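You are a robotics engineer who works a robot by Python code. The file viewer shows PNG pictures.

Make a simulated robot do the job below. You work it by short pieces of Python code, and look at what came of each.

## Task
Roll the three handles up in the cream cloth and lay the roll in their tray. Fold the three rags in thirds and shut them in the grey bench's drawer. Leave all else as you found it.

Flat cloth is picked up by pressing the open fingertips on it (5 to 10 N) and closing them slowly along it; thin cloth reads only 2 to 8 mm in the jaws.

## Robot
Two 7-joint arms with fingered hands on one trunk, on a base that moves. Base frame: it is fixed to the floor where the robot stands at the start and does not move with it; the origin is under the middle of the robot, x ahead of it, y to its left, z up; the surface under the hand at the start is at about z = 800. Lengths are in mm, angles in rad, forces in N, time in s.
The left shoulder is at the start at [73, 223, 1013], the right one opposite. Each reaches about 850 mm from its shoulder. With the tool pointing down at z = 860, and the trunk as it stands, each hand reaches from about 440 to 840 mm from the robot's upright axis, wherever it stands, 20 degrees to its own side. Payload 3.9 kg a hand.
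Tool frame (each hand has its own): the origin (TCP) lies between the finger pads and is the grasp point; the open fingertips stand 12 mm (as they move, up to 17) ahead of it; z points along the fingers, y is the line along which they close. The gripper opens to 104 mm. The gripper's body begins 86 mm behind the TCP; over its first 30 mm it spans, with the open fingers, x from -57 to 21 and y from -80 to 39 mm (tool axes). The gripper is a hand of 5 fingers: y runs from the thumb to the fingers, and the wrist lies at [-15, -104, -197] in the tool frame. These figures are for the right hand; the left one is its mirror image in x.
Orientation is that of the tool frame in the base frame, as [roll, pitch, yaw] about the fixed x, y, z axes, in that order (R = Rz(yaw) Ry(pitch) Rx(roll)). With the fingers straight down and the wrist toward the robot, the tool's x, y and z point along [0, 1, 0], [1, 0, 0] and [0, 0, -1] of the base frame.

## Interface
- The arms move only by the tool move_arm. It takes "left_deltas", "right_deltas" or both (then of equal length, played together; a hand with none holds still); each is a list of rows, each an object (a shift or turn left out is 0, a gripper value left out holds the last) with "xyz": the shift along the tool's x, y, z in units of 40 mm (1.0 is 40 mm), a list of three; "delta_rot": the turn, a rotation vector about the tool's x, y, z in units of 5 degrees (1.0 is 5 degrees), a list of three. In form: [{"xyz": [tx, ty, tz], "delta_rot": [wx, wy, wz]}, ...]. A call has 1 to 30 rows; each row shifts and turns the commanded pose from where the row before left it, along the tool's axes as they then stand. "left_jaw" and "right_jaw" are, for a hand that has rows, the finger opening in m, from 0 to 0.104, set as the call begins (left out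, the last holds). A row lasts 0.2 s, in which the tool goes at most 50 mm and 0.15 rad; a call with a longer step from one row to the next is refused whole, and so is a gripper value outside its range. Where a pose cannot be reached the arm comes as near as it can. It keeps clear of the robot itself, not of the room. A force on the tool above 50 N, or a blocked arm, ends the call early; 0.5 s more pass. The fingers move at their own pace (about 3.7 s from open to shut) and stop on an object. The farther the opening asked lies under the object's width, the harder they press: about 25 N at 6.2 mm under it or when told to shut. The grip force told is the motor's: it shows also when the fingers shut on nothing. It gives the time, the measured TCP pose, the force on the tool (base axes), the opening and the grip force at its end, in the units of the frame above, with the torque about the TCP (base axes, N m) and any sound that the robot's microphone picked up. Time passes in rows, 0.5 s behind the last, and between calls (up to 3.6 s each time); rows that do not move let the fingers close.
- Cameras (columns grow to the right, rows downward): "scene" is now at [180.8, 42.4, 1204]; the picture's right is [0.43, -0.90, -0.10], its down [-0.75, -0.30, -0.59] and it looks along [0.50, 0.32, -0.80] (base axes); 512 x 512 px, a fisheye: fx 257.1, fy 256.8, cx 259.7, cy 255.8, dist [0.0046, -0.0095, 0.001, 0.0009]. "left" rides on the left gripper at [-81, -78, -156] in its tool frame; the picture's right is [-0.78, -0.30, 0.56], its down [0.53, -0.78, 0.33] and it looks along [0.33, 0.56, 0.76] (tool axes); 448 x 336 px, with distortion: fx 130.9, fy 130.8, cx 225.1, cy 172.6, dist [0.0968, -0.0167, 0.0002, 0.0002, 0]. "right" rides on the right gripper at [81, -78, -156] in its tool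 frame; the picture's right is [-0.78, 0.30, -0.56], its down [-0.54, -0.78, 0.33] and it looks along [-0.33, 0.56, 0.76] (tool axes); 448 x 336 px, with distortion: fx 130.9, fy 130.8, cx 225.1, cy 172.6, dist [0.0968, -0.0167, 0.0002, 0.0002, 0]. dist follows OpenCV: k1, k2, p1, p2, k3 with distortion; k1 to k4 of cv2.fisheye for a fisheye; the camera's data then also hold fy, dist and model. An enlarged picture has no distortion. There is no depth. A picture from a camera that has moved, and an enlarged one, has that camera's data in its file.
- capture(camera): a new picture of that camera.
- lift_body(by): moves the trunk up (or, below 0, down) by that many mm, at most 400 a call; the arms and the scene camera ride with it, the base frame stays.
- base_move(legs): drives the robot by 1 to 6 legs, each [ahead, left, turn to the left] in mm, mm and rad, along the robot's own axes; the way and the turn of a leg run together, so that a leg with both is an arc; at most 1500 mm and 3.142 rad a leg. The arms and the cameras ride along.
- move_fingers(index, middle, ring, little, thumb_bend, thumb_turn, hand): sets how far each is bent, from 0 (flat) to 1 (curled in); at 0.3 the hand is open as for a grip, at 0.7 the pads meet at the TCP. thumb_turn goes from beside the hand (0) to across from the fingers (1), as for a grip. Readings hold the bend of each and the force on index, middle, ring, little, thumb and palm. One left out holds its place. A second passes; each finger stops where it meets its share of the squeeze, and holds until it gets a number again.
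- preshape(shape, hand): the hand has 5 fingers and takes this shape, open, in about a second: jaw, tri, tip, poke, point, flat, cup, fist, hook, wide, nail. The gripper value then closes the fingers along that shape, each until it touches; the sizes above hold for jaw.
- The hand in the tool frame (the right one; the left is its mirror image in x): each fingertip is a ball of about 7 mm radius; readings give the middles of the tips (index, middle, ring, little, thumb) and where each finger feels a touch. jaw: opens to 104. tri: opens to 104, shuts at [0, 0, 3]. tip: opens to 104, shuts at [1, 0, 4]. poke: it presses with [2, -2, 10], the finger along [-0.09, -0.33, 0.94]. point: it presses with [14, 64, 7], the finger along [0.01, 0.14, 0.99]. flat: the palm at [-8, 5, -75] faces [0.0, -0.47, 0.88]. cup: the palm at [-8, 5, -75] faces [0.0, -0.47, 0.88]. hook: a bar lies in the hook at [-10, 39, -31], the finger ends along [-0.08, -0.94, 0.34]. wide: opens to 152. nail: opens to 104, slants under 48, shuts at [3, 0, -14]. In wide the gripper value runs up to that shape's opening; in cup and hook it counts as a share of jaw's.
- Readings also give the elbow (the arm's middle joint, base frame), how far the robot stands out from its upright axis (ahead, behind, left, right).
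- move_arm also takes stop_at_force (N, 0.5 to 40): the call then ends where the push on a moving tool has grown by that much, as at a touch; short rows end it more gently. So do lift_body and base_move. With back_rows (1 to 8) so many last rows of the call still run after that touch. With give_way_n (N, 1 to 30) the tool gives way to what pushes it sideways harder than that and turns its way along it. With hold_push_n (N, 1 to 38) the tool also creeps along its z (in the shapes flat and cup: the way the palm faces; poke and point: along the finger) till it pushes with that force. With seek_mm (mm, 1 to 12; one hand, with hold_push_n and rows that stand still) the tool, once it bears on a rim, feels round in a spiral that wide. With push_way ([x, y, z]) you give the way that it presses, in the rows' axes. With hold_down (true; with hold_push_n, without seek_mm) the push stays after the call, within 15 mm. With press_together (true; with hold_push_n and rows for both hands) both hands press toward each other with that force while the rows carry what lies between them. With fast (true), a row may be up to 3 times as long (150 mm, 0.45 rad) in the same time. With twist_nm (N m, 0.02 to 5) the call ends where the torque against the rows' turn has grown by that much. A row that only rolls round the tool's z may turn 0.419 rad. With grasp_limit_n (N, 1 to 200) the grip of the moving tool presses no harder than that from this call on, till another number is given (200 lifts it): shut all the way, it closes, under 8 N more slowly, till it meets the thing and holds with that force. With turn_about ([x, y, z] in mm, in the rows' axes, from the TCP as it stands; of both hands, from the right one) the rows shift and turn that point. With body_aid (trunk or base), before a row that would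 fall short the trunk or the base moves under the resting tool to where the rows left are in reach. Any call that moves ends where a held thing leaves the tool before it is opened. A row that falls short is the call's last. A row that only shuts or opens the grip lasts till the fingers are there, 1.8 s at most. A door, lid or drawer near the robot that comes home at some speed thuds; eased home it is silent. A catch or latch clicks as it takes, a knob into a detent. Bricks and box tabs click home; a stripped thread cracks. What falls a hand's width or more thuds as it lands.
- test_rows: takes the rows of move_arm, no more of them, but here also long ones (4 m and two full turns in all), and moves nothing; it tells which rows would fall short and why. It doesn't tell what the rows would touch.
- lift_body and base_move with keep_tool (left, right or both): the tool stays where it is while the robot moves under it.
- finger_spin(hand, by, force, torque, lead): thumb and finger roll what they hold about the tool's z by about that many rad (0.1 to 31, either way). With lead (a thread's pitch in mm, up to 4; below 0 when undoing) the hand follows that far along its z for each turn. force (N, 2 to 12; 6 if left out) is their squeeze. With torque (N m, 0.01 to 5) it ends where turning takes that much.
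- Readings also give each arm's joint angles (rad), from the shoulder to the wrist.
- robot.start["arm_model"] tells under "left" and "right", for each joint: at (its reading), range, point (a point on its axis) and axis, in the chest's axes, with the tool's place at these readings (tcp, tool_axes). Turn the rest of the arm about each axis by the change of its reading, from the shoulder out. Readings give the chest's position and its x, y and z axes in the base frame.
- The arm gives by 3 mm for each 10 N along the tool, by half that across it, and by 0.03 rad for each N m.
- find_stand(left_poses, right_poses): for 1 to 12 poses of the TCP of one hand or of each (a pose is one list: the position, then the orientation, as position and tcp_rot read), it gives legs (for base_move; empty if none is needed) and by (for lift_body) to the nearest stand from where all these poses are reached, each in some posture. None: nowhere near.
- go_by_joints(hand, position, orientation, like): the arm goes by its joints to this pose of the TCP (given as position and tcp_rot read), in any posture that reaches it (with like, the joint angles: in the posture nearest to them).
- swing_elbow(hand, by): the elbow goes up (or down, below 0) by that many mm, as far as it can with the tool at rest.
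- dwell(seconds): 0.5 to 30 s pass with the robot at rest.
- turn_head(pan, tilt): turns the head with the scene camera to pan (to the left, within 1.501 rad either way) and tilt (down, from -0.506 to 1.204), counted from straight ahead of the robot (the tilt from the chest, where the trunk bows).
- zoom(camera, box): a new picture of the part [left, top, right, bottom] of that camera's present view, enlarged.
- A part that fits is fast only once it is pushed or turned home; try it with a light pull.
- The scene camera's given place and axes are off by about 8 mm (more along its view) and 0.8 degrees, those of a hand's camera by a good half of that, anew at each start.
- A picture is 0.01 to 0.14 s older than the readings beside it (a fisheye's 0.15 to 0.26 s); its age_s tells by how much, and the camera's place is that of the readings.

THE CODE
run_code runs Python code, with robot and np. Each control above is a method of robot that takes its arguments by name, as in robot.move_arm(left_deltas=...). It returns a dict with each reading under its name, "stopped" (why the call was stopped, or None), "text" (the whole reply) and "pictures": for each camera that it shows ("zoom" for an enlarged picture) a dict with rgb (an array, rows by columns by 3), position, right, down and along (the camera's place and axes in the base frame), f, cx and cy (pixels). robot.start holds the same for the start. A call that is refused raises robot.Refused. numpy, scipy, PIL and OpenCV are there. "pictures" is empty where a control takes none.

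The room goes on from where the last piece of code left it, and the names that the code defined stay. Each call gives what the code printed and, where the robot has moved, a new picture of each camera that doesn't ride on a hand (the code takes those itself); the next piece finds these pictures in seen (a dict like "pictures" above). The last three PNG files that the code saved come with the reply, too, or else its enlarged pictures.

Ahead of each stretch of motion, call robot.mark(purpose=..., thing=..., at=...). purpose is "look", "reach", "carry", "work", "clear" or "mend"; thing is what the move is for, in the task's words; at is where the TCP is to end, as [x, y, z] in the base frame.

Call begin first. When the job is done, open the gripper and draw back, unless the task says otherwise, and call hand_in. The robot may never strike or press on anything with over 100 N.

Request:
begin()

```text
The code runs in /workdir/runs/start0.
t: 0.0
left_position: [373.0, 484.5, 797.8]
left_tcp_rot: [-3.14, 0.002, 1.571]
left_contact_force: [0.0, 0.0, 0.0]
left_ft_torque: [0.0, 0.0, 0.0]
left_gripper_width: 103.7
left_gripper_force: 0.1
left_shape: jaw
left_bend: [0.3, 0.3, 0.3, 0.3, 0.3, 0.97]
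left_finger forces: [0.0, 0.0, 0.0, 0.0, 0.0, 0.0]
left_fingertips: [[-5.4, 59.0, 3.3], [11.7, 59.5, 3.8], [28.1, 59.9, 0.6], [42.7, 56.8, -19.2], [-0.4, -59.0, 2.1]]
left_joint angles: [-0.101, 0.873, 0.841, 2.143, 1.129, -1.58, 0.012]
left_elbow: [22.0, 484.0, 820.0]
right_position: [479.3, 27.6, 899.9]
right_tcp_rot: [-3.14, 0.0, 1.571]
right_contact_force: [0.0, 0.0, 0.0]
right_ft_torque: [0.0, 0.0, 0.0]
right_gripper_width: 103.7
right_gripper_force: 0.0
right_shape: jaw
right_bend: [0.3, 0.3, 0.3, 0.3, 0.3, 0.97]
right_finger forces: [0.0, 0.0, 0.0, 0.1, 0.1, 0.0]
right_fingertips: [[5.5, 57.1, 2.4], [-11.1, 58.8, 4.0], [-27.6, 59.5, -0.4], [-41.8, 56.7, -18.9], [-0.1, -58.8, 2.0]]
right_joint angles: [1.953, 0.267, -1.454, 1.936, -2.016, 1.714, -1.532]
right_elbow: [389.0, -290.0, 1067.1]
trunk travel left (down, up): [-142.0, 249.0]
robot x, y, heading: [0.3, 1.5, 0.0]
stands out: [560.0, 440.0, 560.0, 340.0]
chest position: [34.9, 2.0, 1020.8]
chest axes: [[0.9754, -0.0004, -0.2204], [0.0, 1.0, -0.0019], [0.2204, 0.0019, 0.9754]]
head pan, tilt: [0.454, 0.737]
at 0 s; pictures: scene
```

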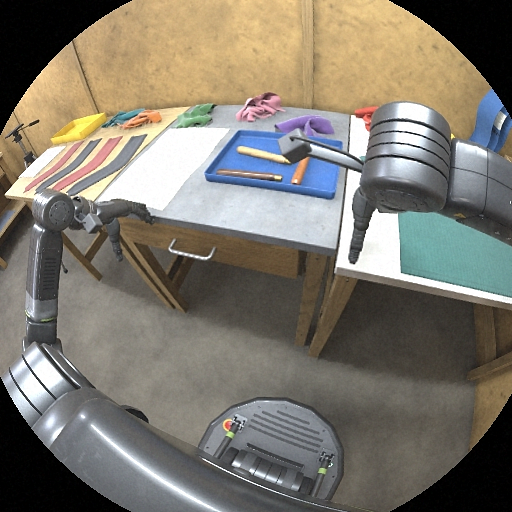

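```python
import pprint
s=robot.start
print(s.keys())
print({k:v for k,v in s['pictures']['scene'].items() if k!='rgb'})
pprint.pprint(s['arm_model'])
from PIL import Image
for i,b in enumerate([[0,90,170,260],[100,80,360,300],[190,110,360,230]]):
    z=robot.zoom(camera='scene',box=b)
    p=z['pictures']['zoom']
    print(p['rgb'].shape,{k:v for k,v in p.items() if k!='rgb'})
    Image.fromarray(p['rgb']).save(f'z{i}.png')
```

```text
dict_keys(['stopped', 'text', 't', 'left_position', 'left_tcp_rot', 'left_contact_force', 'left_ft_torque', 'left_gripper_width', 'left_gripper_force', 'left_shape', 'left_bend', 'left_finger forces', 'left_fingertips', 'left_joint angles', 'left_elbow', 'right_position', 'right_tcp_rot', 'right_contact_force', 'right_ft_torque', 'right_gripper_width', 'right_gripper_force', 'right_shape', 'right_bend', 'right_finger forces', 'right_fingertips', 'right_joint angles', 'right_elbow', 'trunk travel left (down, up)', 'robot x, y, heading', 'stands out', 'chest position', 'chest axes', 'head pan, tilt', 'pictures', 'arm_model'])
{'position': array([ 180.8,   42.4, 1204. ]), 'right': array([ 0.4282, -0.8987, -0.095 ]), 'down': array([-0.7523, -0.2963, -0.5885]), 'along': array([ 0.5007,  0.3235, -0.8029]), 'f': 257.1, 'cx': 259.7, 'cy': 255.8, 'fy': 256.8, 'dist': array([ 0.0046, -0.0095,  0.001 ,  0.0009]), 'model': 'fisheye', 'age_s': 0.184}
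{'left': {'at': [-0.10105,
                 0.87319,
                 0.84177,
                 2.14344,
                 1.12905,
                 -1.5797,
                 0.01257],
          'axis': [[0.0004, -1.0, -0.0019],
                   [0.995, 0.0006, -0.0996],
                   [0.0643, -0.7676, 0.6377],
                   [0.6915, -0.4265, -0.583],
                   [-0.6395, 0.0138, -0.7686],
                   [-0.0079, -0.9999, -0.0113],
                   [-0.763, -0.0013, 0.6465]],
          'point': [[38.5, 151.6, 0.7],
                    [38.5, 221.1, 0.8],
                    [32.2, 296.5, -61.8],
                    [31.8, 482.1, -198.0],
                    [100.4, 498.9, -128.9],
                    [231.9, 496.0, 29.1],
                    [273.9, 496.1, -6.4]],
          'range': [[-1.15192, 2.96706],
                    [-0.40143, 2.56563],
                    [-2.56563, 2.56563],
                    [0.03491, 2.51327],
                    [-2.86234, 2.86234],
                    [-2.00713, 2.00713],
                    [-3.00197, 3.00197]],
          'slides': [False, False, False, False, False, False, False],
          'tcp': [377.3, 481.4, -140.3],
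          'tool_axes': [[-0.0002, 1.0, 0.0017],
                        [0.9754, -0.0001, 0.2203],
                        [0.2203, 0.0017, -0.9754]]},
 'right': {'at': [1.95285,
                  0.26704,
                  -1.45299,
                  1.93574,
                  -2.01568,
                  1.71374,
                  -1.53275],
           'axis': [[0.0004, -1.0, -0.0019],
                    [0.374, 0.0019, -0.9274],
                    [0.8947, -0.2642, 0.3603],
                    [-0.4001, -0.1153, 0.9092],
                    [-0.1338, 0.9888, 0.0665],
                    [-0.6462, -0.0362, -0.7623],
                    [0.7628, 0.0026, -0.6467]],
           'point': [[38.6, -155.5, 0.1],
                     [38.7, -225.0, 0.0],
                     [126.6, -251.0, 35.4],
                     [335.7, -292.4, 122.2],
                     [340.9, -194.8, 136.8],
                     [313.4, 8.5, 150.5],
                     [355.4, 8.6, 114.9]],
           'range': [[-1.15192, 2.96706],
                     [-0.40143, 2.56563],
                     [-2.56563, 2.56563],
                     [0.03491, 2.51327],
                     [-2.86234, 2.86234],
                     [-2.00713, 2.00713],
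                     [-3.00197, 3.00197]],
           'slides': [False, False, False, False, False, False, False],
           'tcp': [458.7, 24.1, -18.9],
           'tool_axes': [[-0.0008, 1.0, 0.0031],
                         [0.9755, 0.0001, 0.22],
                         [0.22, 0.0032, -0.9755]]}}
(512, 512, 3) {'position': array([ 180.8,   42.4, 1204. ]), 'right': array([ 0.4282, -0.8987, -0.095 ]), 'down': array([-0.7523, -0.2963, -0.5885]), 'along': array([ 0.5007,  0.3235, -0.8029]), 'f': 235.9, 'cx': 505.7, 'cy': 505.7, 'age_s': 0.184}
(512, 512, 3) {'position': array([ 180.8,   42.4, 1204. ]), 'right': array([ 0.4282, -0.8987, -0.095 ]), 'down': array([-0.7523, -0.2963, -0.5885]), 'along': array([ 0.5007,  0.3235, -0.8029]), 'f': 367.8, 'cx': 328.6, 'cy': 400.1, 'age_s': 0.184}
(512, 512, 3) {'position': array([ 180.8,   42.4, 1204. ]), 'right': array([ 0.4282, -0.8987, -0.095 ]), 'down': array([-0.7523, -0.2963, -0.5885]), 'along': array([ 0.5007,  0.3235, -0.8029]), 'f': 656.5, 'cx': 205.7, 'cy': 511.6, 'age_s': 0.184}
at 0 s; pictures: z0.png, z1.png, z2.png
```

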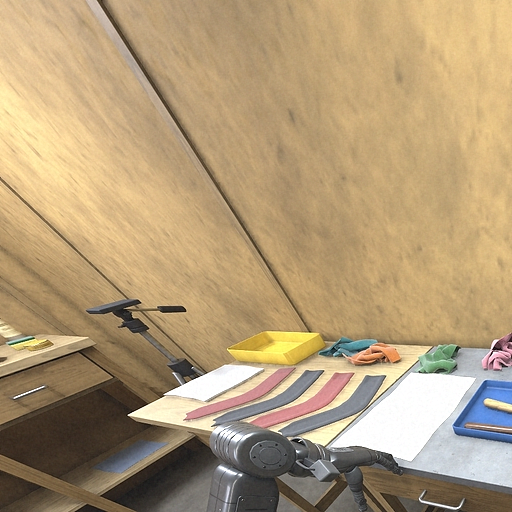

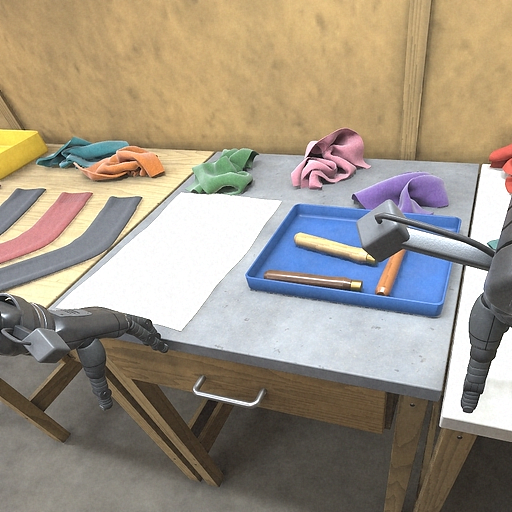

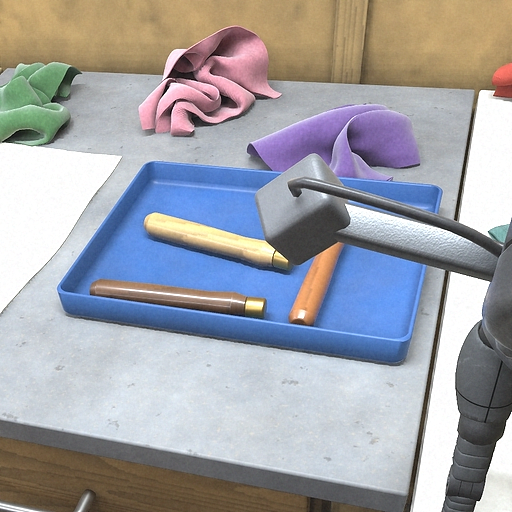

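```python
for i,b in enumerate([[90,85,230,150],[225,80,345,145],[330,80,512,320]]):
    z=robot.zoom(camera='scene',box=b)
    p=z['pictures']['zoom']
    print(p['rgb'].shape,{k:v for k,v in p.items() if k!='rgb'})
    Image.fromarray(p['rgb']).save(f'z{i}.png')
```

```text
(512, 512, 3) {'position': array([ 180.8,   42.4, 1204. ]), 'right': array([ 0.4282, -0.8987, -0.095 ]), 'down': array([-0.7523, -0.2963, -0.5885]), 'along': array([ 0.5007,  0.3235, -0.8029]), 'f': 609.8, 'cx': 586.7, 'cy': 685.3, 'age_s': 0.184}
(512, 512, 3) {'position': array([ 180.8,   42.4, 1204. ]), 'right': array([ 0.4282, -0.8987, -0.095 ]), 'down': array([-0.7523, -0.2963, -0.5885]), 'along': array([ 0.5007,  0.3235, -0.8029]), 'f': 886.4, 'cx': 143.7, 'cy': 840.2, 'age_s': 0.184}
(512, 512, 3) {'position': array([ 180.8,   42.4, 1204. ]), 'right': array([ 0.4282, -0.8987, -0.095 ]), 'down': array([-0.7523, -0.2963, -0.5885]), 'along': array([ 0.5007,  0.3235, -0.8029]), 'f': 201.4, 'cx': 80.0, 'cy': 431.6, 'age_s': 0.184}
at 0 s; pictures: z0.png, z1.png, z2.png
```

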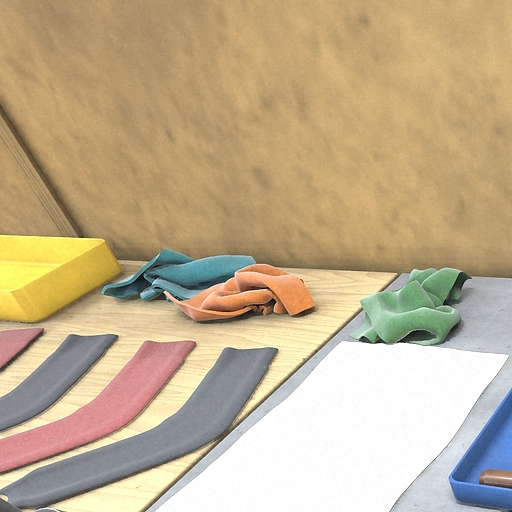

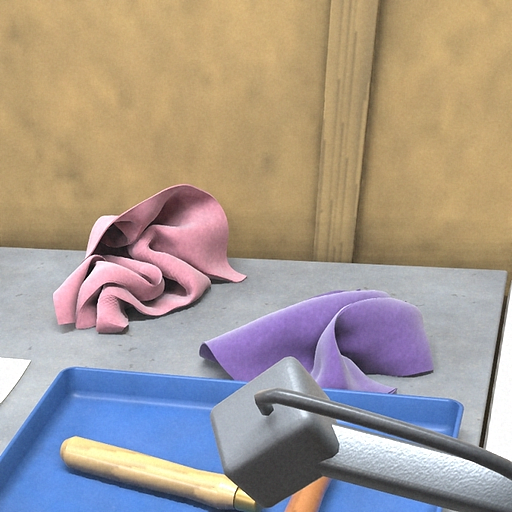

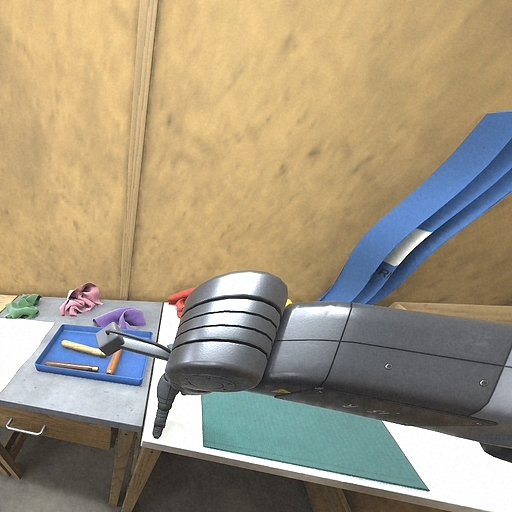

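```python
import cv2, numpy as np
from scipy.spatial.transform import Rotation as Rot
def cam_R(p): return np.array([p['right'],p['down'],p['along']]).T
def rays(p,uv):
    uv=np.array(uv,float).reshape(-1,1,2)
    K=np.array([[p['f'],0,p['cx']],[0,p.get('fy',p['f']),p['cy']],[0,0,1.]])
    if p.get('model')=='fisheye':
        x=(uv[:,0,0]-K[0,2])/K[0,0]; y=(uv[:,0,1]-K[1,2])/K[1,1]
        rd=np.hypot(x,y); th=rd.copy(); k=p['dist']
        for _ in range(20):
            t2=th*th
            f=th*(1+k[0]*t2+k[1]*t2**2+k[2]*t2**3+k[3]*t2**4)-rd
            df=1+3*k[0]*t2+5*k[1]*t2**2+7*k[2]*t2**3+9*k[3]*t2**4
            th-=f/df
        s_=np.sin(th)/np.maximum(rd,1e-9)
        d=np.stack([x*s_,y*s_,np.cos(th)],1)
    else:
        if 'dist' in p and p['dist'] is not None:
            n=cv2.undistortPointsIter(uv,K,np.array(p['dist'],float),None,None,(3,50,1e-9)).reshape(-1,2)
        else:
            n=np.stack([(uv[:,0,0]-K[0,2])/K[0,0],(uv[:,0,1]-K[1,2])/K[1,1]],1)
        d=np.c_[n,np.ones(len(n))]; d/=np.linalg.norm(d,axis=1)[:,None]
    return d@cam_R(p).T
def onz(p,uv,z):
    d=rays(p,uv); o=np.array(p['position'],float)
    t=(z-o[2])/d[:,2]
    return o+d*t[:,None]
def proj(p,P):
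    P=np.array(P,float).reshape(-1,3)
    c=(P-np.array(p['position']))@np.linalg.inv(cam_R(p)).T
    fy=p.get('fy',p['f'])
    if p.get('model')=='fisheye':
        r=np.hypot(c[:,0],c[:,1]); th=np.arctan2(r,c[:,2]); k=p['dist']; t2=th*th
        rd=th*(1+k[0]*t2+k[1]*t2**2+k[2]*t2**3+k[3]*t2**4)
        s_=rd/np.maximum(r,1e-9)
        return np.stack([c[:,0]*s_*p['f']+p['cx'],c[:,1]*s_*fy+p['cy']],1)
    x=c[:,0]/c[:,2]; y=c[:,1]/c[:,2]
    if 'dist' in p and p['dist'] is not None:
        k1,k2,p1,p2,k3=p['dist']; r2=x*x+y*y
        bad=(r2>5.5)|(c[:,2]<=0)
        g=1+k1*r2+k2*r2*r2+k3*r2**3
        x,y=x*g+2*p1*x*y+p2*(r2+2*x*x), y*g+p1*(r2+2*y*y)+2*p2*x*y
        x=np.where(bad,-100,x)
    return np.stack([x*p['f']+p['cx'],y*fy+p['cy']],1)
def topview(p,x0,x1,y0,y1,z,sc=1.5,grid=50,name=None):
    # picture: up = +x, left = +y
    H=int((x1-x0)*sc); W=int((y1-y0)*sc)
    X,Y=np.meshgrid(x1-(np.arange(H)+.5)/sc,y1-(np.arange(W)+.5)/sc,indexing='ij')
    uv=proj(p,np.stack([X.ravel(),Y.ravel(),np.full(X.size,z)],1)).reshape(H,W,2).astype(np.float32)
    im=cv2.remap(np.ascontiguousarray(p['rgb']),uv[...,0],uv[...,1],cv2.INTER_CUBIC)
    if grid:
        ov=im.copy()
        for x in np.arange(np.ceil(x0/grid)*grid,x1,grid):
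            r=int((x1-x)*sc); cv2.line(ov,(0,r),(W,r),(255,0,0),1)
        for y in np.arange(np.ceil(y0/grid)*grid,y1,grid):
            c=int((y1-y)*sc); cv2.line(ov,(c,0),(c,H),(255,0,0),1)
        im=cv2.addWeighted(im,.75,ov,.25,0)
        for x in np.arange(np.ceil(x0/grid)*grid,x1,grid):
            cv2.putText(im,str(int(x)),(2,int((x1-x)*sc)-2),0,.4,(200,0,0),1)
        for y in np.arange(np.ceil(y0/grid)*grid,y1,grid):
            cv2.putText(im,str(int(y)),(int((y1-y)*sc)+2,H-4),0,.4,(200,0,0),1)
    if name: Image.fromarray(im).save(name)
    return im
S0=robot.start['pictures']['scene']
topview(S0,300,1200,-300,1200,800,sc=0.8,grid=100,name='top.png')
for c in ['left','right']:
    p=robot.capture(camera=c)['pictures'][c]
    print({k:v for k,v in p.items() if k!='rgb'})
    Image.fromarray(p['rgb']).resize((896,672),Image.BICUBIC).save(c+'.png')
```

```text
{'position': array([295.2, 403.7, 953.9]), 'right': array([-0.2969, -0.7772, -0.5548]), 'down': array([-0.777 ,  0.5344, -0.3328]), 'along': array([ 0.5552,  0.3323, -0.7625]), 'f': 130.9, 'cx': 225.1, 'cy': 172.6, 'fy': 130.8, 'dist': array([ 0.0968, -0.0167,  0.0002,  0.0002,  0.    ]), 'model': 'radial', 'age_s': 0.047}
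{'position': array([ 402.7,  110.2, 1056.7]), 'right': array([ 0.2967, -0.7757,  0.5569]), 'down': array([-0.7773, -0.535 , -0.3311]), 'along': array([ 0.5548, -0.3347, -0.7616]), 'f': 130.9, 'cx': 225.1, 'cy': 172.6, 'fy': 130.8, 'dist': array([ 0.0968, -0.0167,  0.0002,  0.0002,  0.    ]), 'model': 'radial', 'age_s': 0.039}
at 0 s; pictures: top.png, left.png, right.png
```

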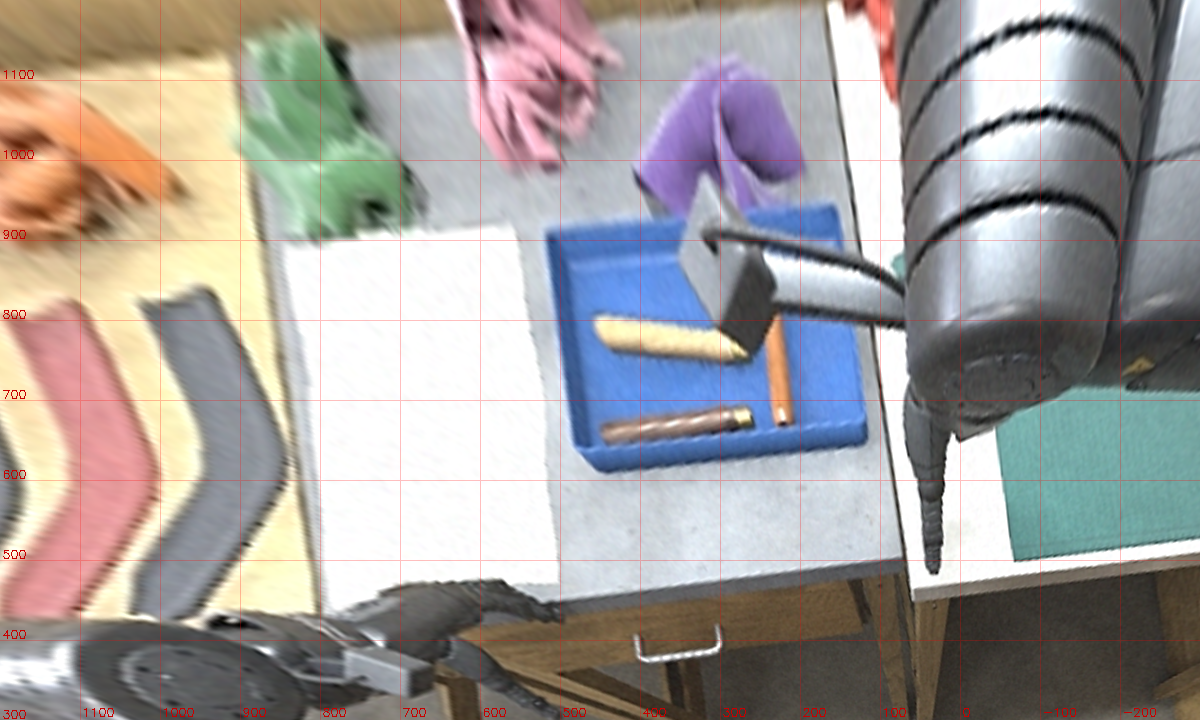

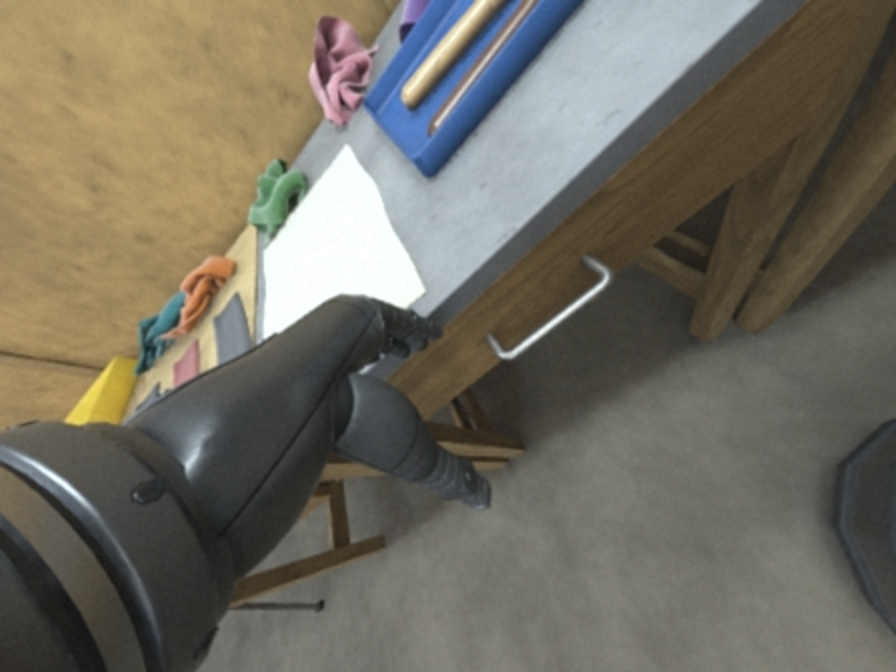

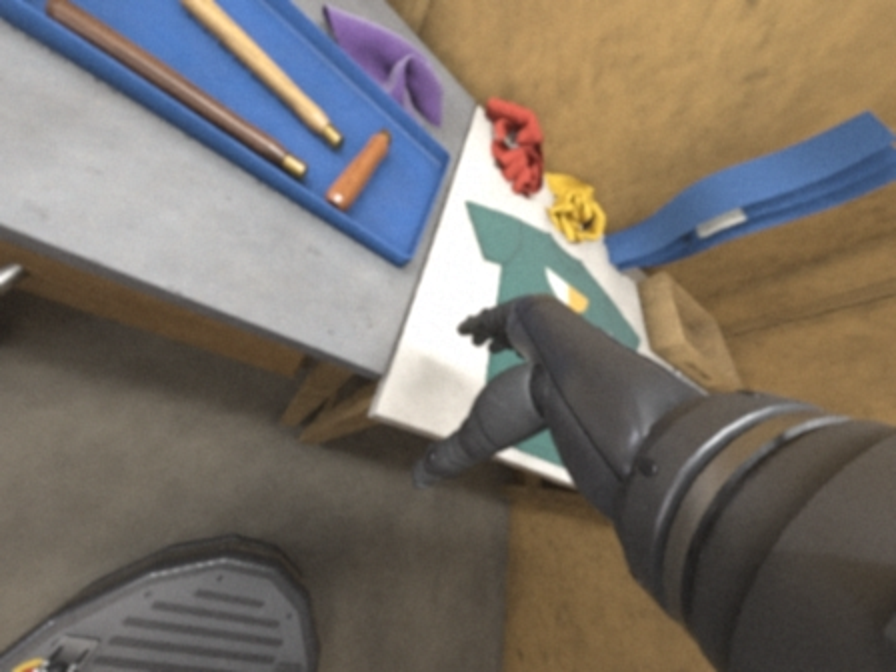

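```python
import time
def Z(cam,box,name=None,up=1):
    p=robot.zoom(camera=cam,box=[int(b) for b in box])['pictures']['zoom']
    if name:
        im=Image.fromarray(p['rgb'])
        if up!=1: im=im.resize((int(im.width*up),int(im.height*up)),Image.BICUBIC)
        im.save(name)
    return p
t0=time.time()
A=Z('scene',[135,120,345,285],'a.png',2)
B=Z('left',[130,0,340,200],'b.png',2)
C=Z('right',[0,0,250,220],'c.png',2)
print(time.time()-t0,A['rgb'].shape,B['rgb'].shape,C['rgb'].shape)
```

```text
2.4806768894195557 (512, 512, 3) (333, 448, 3) (333, 448, 3)
at 0 s; pictures: a.png, b.png, c.png
```

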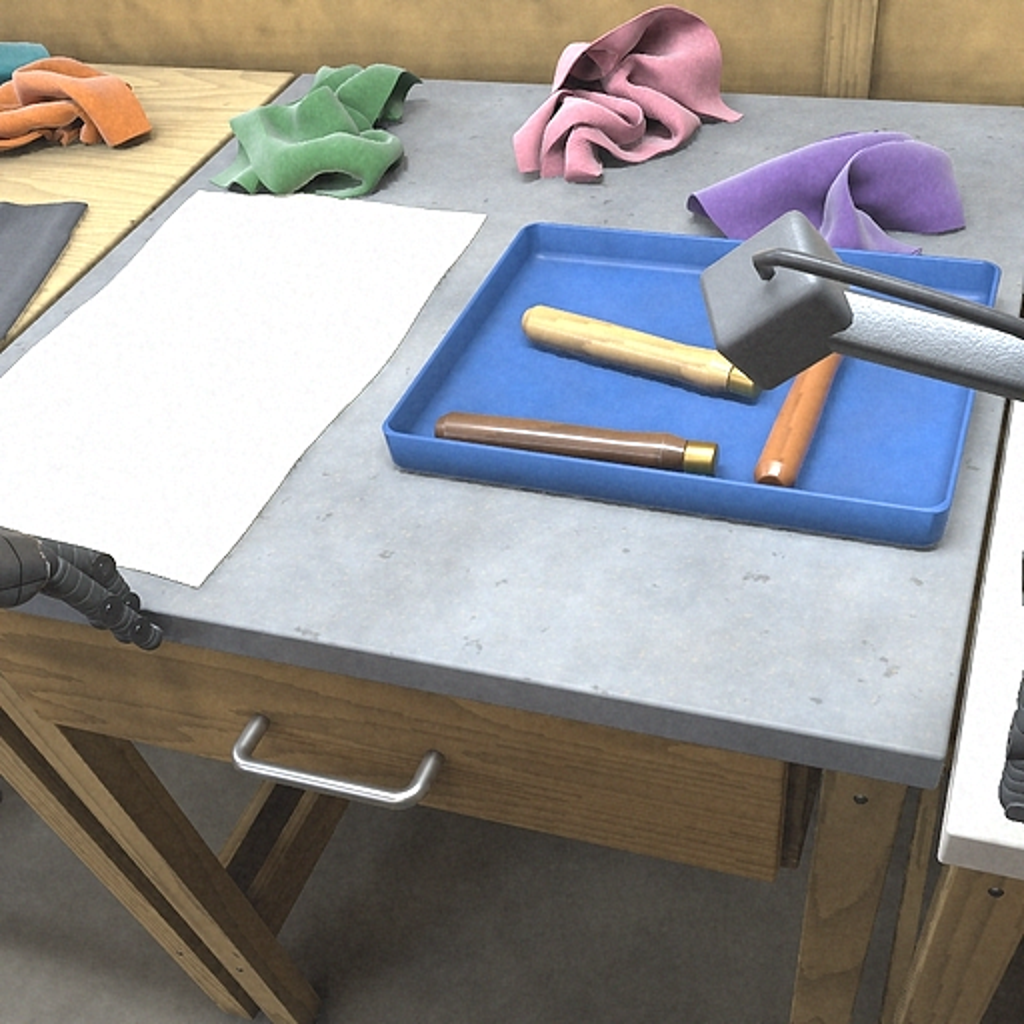

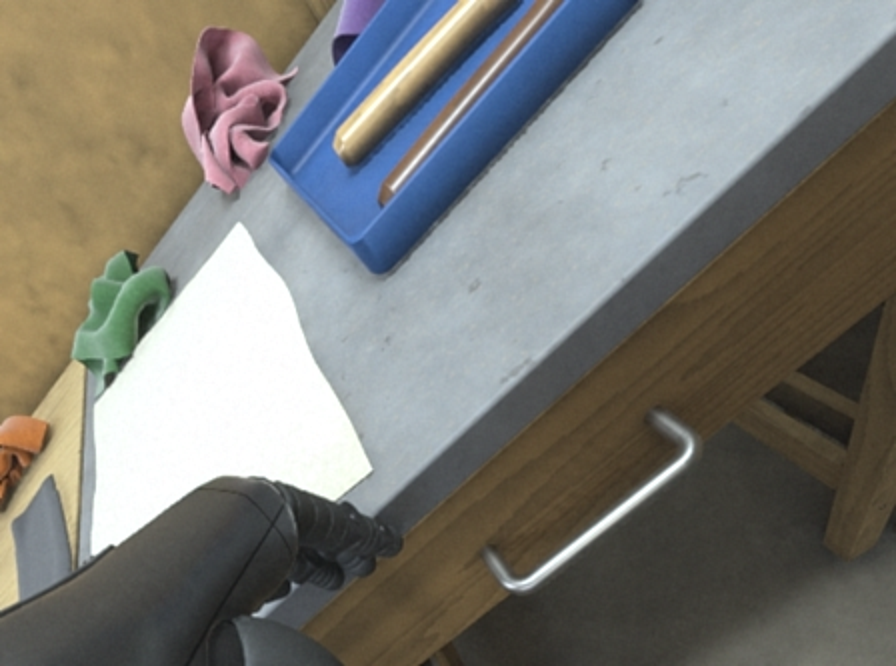

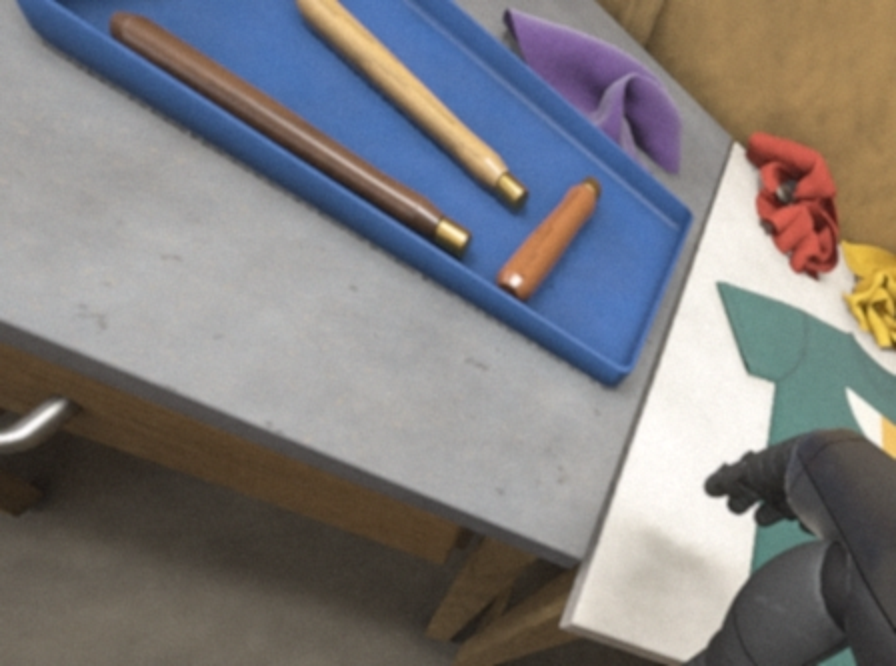

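```python
np.set_printoptions(precision=1,suppress=True,linewidth=160)
def tri(obs):
    M=np.zeros((3,3)); b=np.zeros(3); L=[]
    for p,uv in obs:
        d=rays(p,[uv])[0]; d/=np.linalg.norm(d); o=np.array(p['position'])
        Q=np.eye(3)-np.outer(d,d); M+=Q; b+=Q@o; L.append((Q,o))
    X=np.linalg.solve(M,b)
    return X,np.array([np.linalg.norm(Q@(X-o)) for Q,o in L])
h=lambda u,v,k=2:((u+.5)/k-.5,(v+.5)/k-.5)
pts={
'cloth FR':[(A,h(199,586)),(B,h(372,469))],
'cloth BR':[(A,h(486,214)),(B,h(240,223))],
'cloth BL':[(A,h(198,191)),(B,h(95,404))],
'mark1':[(A,h(444,647)),(B,h(683,183)),(C,h(95,320))],
'mark2':[(A,h(385,554)),(B,h(474,287))],
'mark3':[(A,h(757,577)),(C,h(476,362))],
'bench FR':[(A,h(942,759)),(C,h(579,560))],
'tray FL top':[(A,h(386,430)),(B,h(357,247))],
'tray BL top':[(A,h(528,225)),(B,h(272,160))],
'tray FR top':[(A,h(945,508)),(C,h(623,374))],
'tray BR top':[(A,h(998,263)),(C,h(692,213))],
'handle L root':[(A,h(259,722)),(B,h(491,553))],
'handle R root':[(A,h(433,758)),(B,h(658,416)),(C,h(66,408))],
'handle L bend':[(A,h(241,760)),(B,h(519,586))],
'handle R bend':[(A,h(406,800)),(B,h(693,448))],
'brown L':[(A,h(437,426)),(B,h(384,198)),(C,h(114,22))],
'brown R':[(A,h(717,458)),(C,h(466,243))],
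'orange near':[(A,h(770,479)),(C,h(512,289))],
'yellow L':[(A,h(524,319)),(B,h(341,153))],
'purple corner':[(A,h(963,229)),(C,h(677,172))],
'drawer BR':[(A,h(774,880)),(C,h(444,562))],
}
for k,v in pts.items(): print(k,*tri(v))
```

```text
cloth FR [449.2 465.4 826.2] [4. 4.]
cloth BR [862.2 516.8 818.4] [10.2 10.2]
cloth BL [825.8 762.5 823.9] [13.1 13.1]
mark1 [482.9 308.5 805.5] [21.6  3.5 19.8]
mark2 [513.9 388.2 817.2] [4.2 4.2]
mark3 [572.4 181.  819.7] [8.8 8.8]
bench FR [501.4  65.9 807.4] [6. 6.]
tray FL top [585.2 424.6 838.9] [6.5 6.5]
tray BL top [817.4 452.4 840.2] [9.3 9.3]
tray FR top [583.8 102.5 876.9] [1.3 1.3]
tray BR top [769.4 126.  885.3] [6.1 6.1]
handle L root [432.6 454.  738.7] [0.8 0.8]
handle R root [470.7 344.2 703.8] [15.8  3.1 14. ]
handle L bend [407.2 449.1 735.9] [0.2 0.2]
handle R bend [424.9 346.1 726.9] [1. 1.]
brown L [617.2 398.1 826.5] [15.1  2.5 13.5]
brown R [632.4 227.3 836.8] [9.7 9.7]
orange near [557.3 169.7 898.1] [9. 9.]
yellow L [718.6 404.1 834.8] [7.9 7.9]
purple corner [830.4 157.4 870.9] [6.2 6.2]
drawer BR [506.1 140.2 642.2] [11.1 11.1]
at 0 s; pictures: none, as the robot has not moved
```

```python
def RT(r,hand): return Rot.from_euler('xyz',r[hand+'_tcp_rot']).as_matrix()
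def tips(r,hand): return np.array(r[hand+'_position'])+np.array(r[hand+'_fingertips'])@RT(r,hand).T
def overlay(p,P,name=None,up=2,rad=7):
    im=cv2.resize(p['rgb'],None,fx=up,fy=up,interpolation=cv2.INTER_CUBIC)
    im=(255*(im/255.)**0.6).astype(np.uint8)
    uv=proj(p,P)
    for q,X in zip(uv,np.array(P).reshape(-1,3)):
        dep=(X-p['position'])@p['along']
        c=((q+.5)*up-.5)
        if np.all(np.abs(c)<5000): cv2.circle(im,(int(round(c[0])),int(round(c[1]))),max(2,int(abs(rad*p['f']/dep*up))),(255,0,0),1)
    if name: Image.fromarray(im).save(name)
    return im
r0=robot.start
allt=np.r_[tips(r0,'left'),tips(r0,'right')]
print(proj(S0,allt))
Za=Z('scene',[95,190,180,275]); Zb=Z('scene',[320,195,405,280])
Image.fromarray(np.hstack([overlay(Za,allt,up=1.5),overlay(Zb,allt,up=1.5)])).save('a.png')
Zc=Z('left',[150,140,310,260]); Zd=Z('right',[170,140,330,260])
Image.fromarray(np.hstack([overlay(Zc,allt[:5],up=1.5),overlay(Zd,allt[5:],up=1.5)])).save('b.png')
print(Zc['rgb'].shape,{k:v for k,v in Zc.items() if k!='rgb'})
```

```text
[[159.5 224.3]
 [155.  222.8]
 [150.3 220.4]
 [142.8 214.6]
 [128.3 259.8]
 [367.4 208. ]
 [376.1 210.7]
 [385.5 211.3]
 [395.6 207.1]
 [358.  258.6]]
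(333, 448, 3) {'position': array([295.2, 403.7, 953.9]), 'right': array([-0.3, -0.8, -0.6]), 'down': array([-0.8,  0.5, -0.3]), 'along': array([ 0.6,  0.3, -0.8]), 'f': 373.2, 'cx': 211.2, 'cy': 92.5, 'age_s': 0.047}
at 0 s; pictures: a.png, b.png
```

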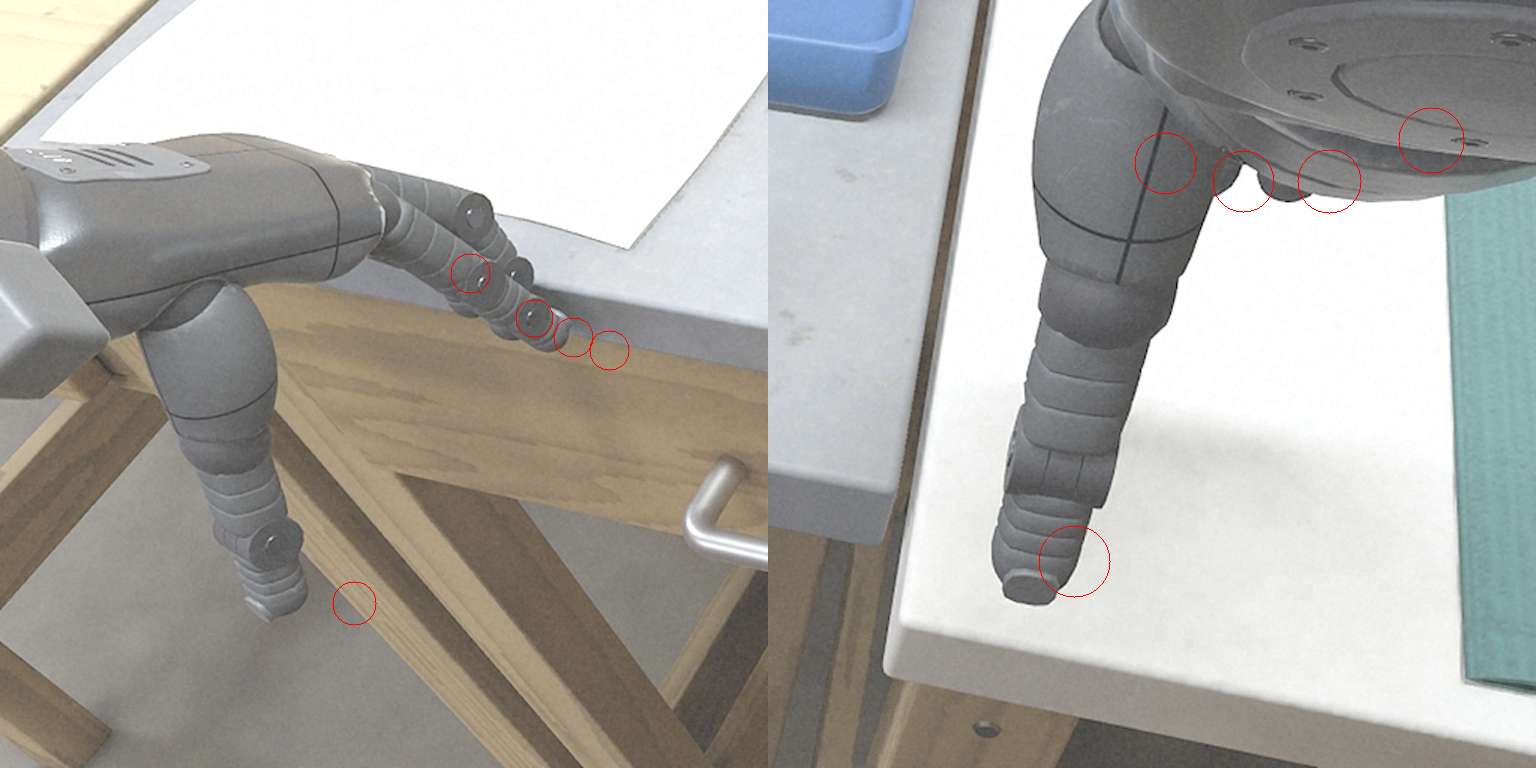

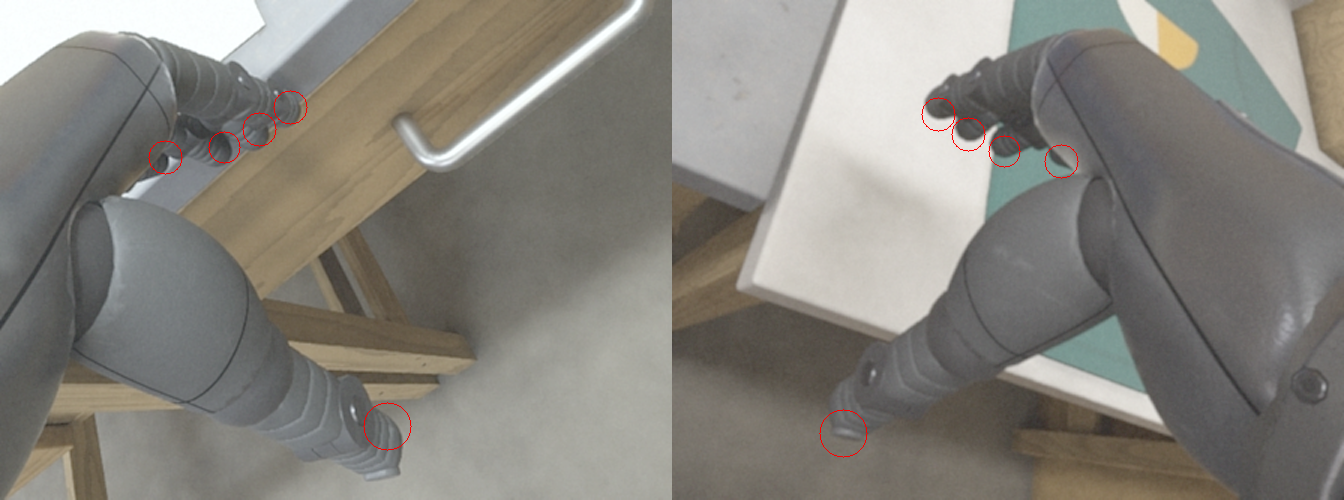

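```python
from scipy.optimize import least_squares
for p in (A,Za,Zb,S0): p['cam']='scene'
for p in (B,Zc): p['cam']='left'
for p in (C,Zd): p['cam']='right'
def corr(p,c):
    q=dict(p); R=cam_R(p); R2=R@Rot.from_rotvec(c[3:6]).as_matrix()
    q['position']=np.array(p['position'])+R@c[:3]
    q['right'],q['down'],q['along']=R2.T
    return q
h15=lambda u,v:h(u,v,1.5)
known=[(Za,h15(275,592),allt[4],3),(Za,h15(550,333),allt[0],2),(Zb,h15(1035-768,556),allt[9],2),(Zb,h15(1287-768,172),allt[7],3),
 (Zc,h15(286,108),allt[0],1.5),(Zc,h15(254,131),allt[1],1.5),(Zc,h15(219,149),allt[2],1.5),
 (Zd,h15(941-672,103),allt[5],1.5),(Zd,h15(971-672,124),allt[6],1.5),(Zd,h15(1005-672,143),allt[7],1.5),(Zd,h15(850-672,418),allt[9],2)]
plane=['cloth FR','cloth BR','cloth BL','mark1','mark2','mark3','bench FR']
rim=['tray FL top','tray BL top','tray FR top','tray BR top']
names=list(pts)
cams=['scene','left','right']
def resid(x):
    cs={c:x[6*i:6*i+6] for i,c in enumerate(cams)}; zb,zr=x[18:20]; P=x[20:].reshape(-1,3); out=[]
    out+=list(cs['scene']/np.array([8,8,12,.014,.014,.014]))
    for c in cams[1:]: out+=list(cs[c]/np.array([4.5,4.5,6,.008,.008,.008]))
    for n,X in zip(names,P):
        for p,uv in pts[n]:
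            q=corr(p,cs[p['cam']]); d=rays(q,[uv])[0]; v=X-q['position']
            sg=1.2 if n in plane else 2.5
            out+=list((v-d*(v@d)/(d@d))/(sg*np.linalg.norm(v)/500))
        if n in plane: out.append((X[2]-zb)/1.)
        if n in rim: out.append((X[2]-zr)/1.5)
    for p,uv,X,sg in known:
        q=corr(p,cs[p['cam']]); d=rays(q,[uv])[0]; v=X-q['position']
        out+=list((v-d*(v@d)/(d@d))/sg)
    return np.array(out)
x0=np.r_[np.zeros(18),810,840,np.concatenate([tri(pts[n])[0] for n in names])]
sol=least_squares(resid,x0,loss='soft_l1',x_scale=np.r_[np.tile([1,1,1,.002,.002,.002],3),np.ones(len(x0)-18)])
x=sol.x
CAL={c:x[6*i:6*i+6].copy() for i,c in enumerate(cams)}
for c in cams: print(c,CAL[c][:3],np.degrees(CAL[c][3:]).round(2))
print('bench z, rim z',x[18:20],sol.cost)
for n,X in zip(names,x[20:].reshape(-1,3)): print(n,X,tri([(corr(p,CAL[p['cam']]),uv) for p,uv in pts[n]])[1])
print(sol.fun[-len(known)*3:].reshape(-1,3))
```

```text
scene [ 4.4 -2.  11.7] [-0.5  1.   0. ]
left [ 1.6 -1.2  4.8] [-0.1 -0.1 -0.2]
right [ 1.3  2.4 -8.6] [-0.2 -0.7  0.5]
bench z, rim z [798.6 821.7] 23.6040678718478
cloth FR [473.4 473.8 798.5] [0.1 0.1]
cloth BR [891.7 519.5 798.6] [0.6 0.6]
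cloth BL [861.7 780.  798.9] [0.3 0.3]
mark1 [489.4 303.8 798.9] [8.1 1.9 7.1]
mark2 [532.7 386.  798.4] [0. 0.]
mark3 [587.9 183.2 798.5] [0.5 0.5]
bench FR [503.1  61.4 798.6] [0.5 0.5]
tray FL top [605.2 423.9 821.5] [0.3 0.3]
tray BL top [844.7 452.6 821.8] [0.7 0.7]
tray FR top [639.6 101.3 821.7] [2. 2.]
tray BR top [886.7 130.4 821.7] [0.1 0.1]
handle L root [455.8 461.9 701. ] [0.4 0.4]
handle R root [471.2 342.3 701.3] [1.  0.3 0.8]
handle L bend [427.5 456.2 698.4] [0.7 0.7]
handle R bend [440.3 341.4 703.3] [0.8 0.8]
brown L [619.5 396.6 822.8] [0.8 0.8 0. ]
brown R [658.3 234.8 811.1] [0.9 0.9]
orange near [645.7 195.1 815.1] [1.2 1.2]
yellow L [741.2 402.2 817.7] [0.7 0.7]
purple corner [940.8 167.  814.8] [2. 2.]
drawer BR [504.1 136.2 640.1] [0. 0.]
[[-0.1 -0.2 -0.2]
 [-0.5  0.6  0.3]
 [ 0.1 -0.1  0.1]
 [ 0.4 -0.5  0.5]
 [ 0.1 -0.1  0.1]
 [ 0.1 -0.1  0.1]
 [ 0.1 -0.   0.1]
 [-0.7 -0.4 -0.4]
 [-0.6  0.  -0.5]
 [ 0.2  0.1  0.1]
 [ 1.4  0.3  0. ]]
at 0 s; pictures: none, as the robot has not moved
```

```python
ZB=799.
def cap(cam):
    p=robot.capture(camera=cam)['pictures'][cam]; q=corr(p,CAL[cam]); q['cam']=cam; q['raw']=p; return q
def ZZ(cam,box,name=None,up=1):
    p=Z(cam,box,name,up); q=corr(p,CAL[cam]); q['cam']=cam; q['raw']=p; return q
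def look(cam,P,rad,name=None,up=2,full=None):
    # zoom around world point P with radius rad mm
    f=full or cap(cam); P=np.array(P,float)
    cs=P+rad*np.array([[1,0,0],[-1,0,0],[0,1,0],[0,-1,0],[0,0,.5],[0,0,0]])
    uv=proj(f,cs); H,W=f['rgb'].shape[:2]
    lo=np.clip(uv.min(0),0,[W-10,H-10]); hi=np.clip(uv.max(0),10,[W,H])
    return ZZ(cam,[lo[0],lo[1],hi[0],hi[1]],name,up)
def drawgrid(im,x0,x1,y0,y1,sc,grid):
    H,W=im.shape[:2]; ov=im.copy()
    xs=np.arange(np.ceil(x0/grid)*grid,x1,grid); ys=np.arange(np.ceil(y0/grid)*grid,y1,grid)
    for x in xs: r=int((x1-x)*sc); cv2.line(ov,(0,r),(W,r),(255,0,0),1)
    for y in ys: c=int((y1-y)*sc); cv2.line(ov,(c,0),(c,H),(255,0,0),1)
    im=cv2.addWeighted(im,.78,ov,.22,0)
    for x in xs: cv2.putText(im,str(int(x)),(2,int((x1-x)*sc)-2),0,.42,(200,0,0),1)
    for y in ys: cv2.putText(im,str(int(y)),(int((y1-y)*sc)+2,H-4),0,.42,(200,0,0),1)
    return im
def mosaic(cam,x0,x1,y0,y1,z=None,sc=1.5,grid=50,name=None,n=2,Tm=None):
    z=ZB if z is None else z
    f=cap(cam); H=int((x1-x0)*sc); W=int((y1-y0)*sc); out=np.zeros((H,W,3),np.uint8)
    X,Y=np.meshgrid(x1-(np.arange(H)+.5)/sc,y1-(np.arange(W)+.5)/sc,indexing='ij')
    P=np.stack([X,Y,np.full(X.shape,z)],-1)
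    if Tm is not None: P=Tm(P.reshape(-1,3)).reshape(P.shape)
    ih,iw=f['rgb'].shape[:2]
    for i in range(n):
        for j in range(n):
            sl=(slice(i*H//n,(i+1)*H//n),slice(j*W//n,(j+1)*W//n)); Q=P[sl]
            uv=proj(f,Q[::8,::8].reshape(-1,3)); ok=(uv[:,0]>0)&(uv[:,0]<iw)&(uv[:,1]>0)&(uv[:,1]<ih)
            if ok.sum()<4: continue
            lo=np.clip(uv[ok].min(0)-4,0,[iw,ih]); hi=np.clip(uv[ok].max(0)+5,0,[iw,ih])
            zz=ZZ(cam,[lo[0],lo[1],hi[0],hi[1]])
            u=proj(zz,Q.reshape(-1,3)).reshape(Q.shape[0],Q.shape[1],2).astype(np.float32)
            out[sl]=cv2.remap(np.ascontiguousarray(zz['rgb']),u[...,0],u[...,1],cv2.INTER_CUBIC)
    raw=out.copy()
    if grid: out=drawgrid(out,x0,x1,y0,y1,sc,grid)
    if name: Image.fromarray(out).save(name)
    return raw
m=mosaic('scene',380,1200,20,900,sc=1.25,name='a.png',n=3)
m=mosaic('right',550,950,80,480,z=811,sc=2.2,name='b.png',n=2)
```

```text
at 0 s; pictures: a.png, b.png
```

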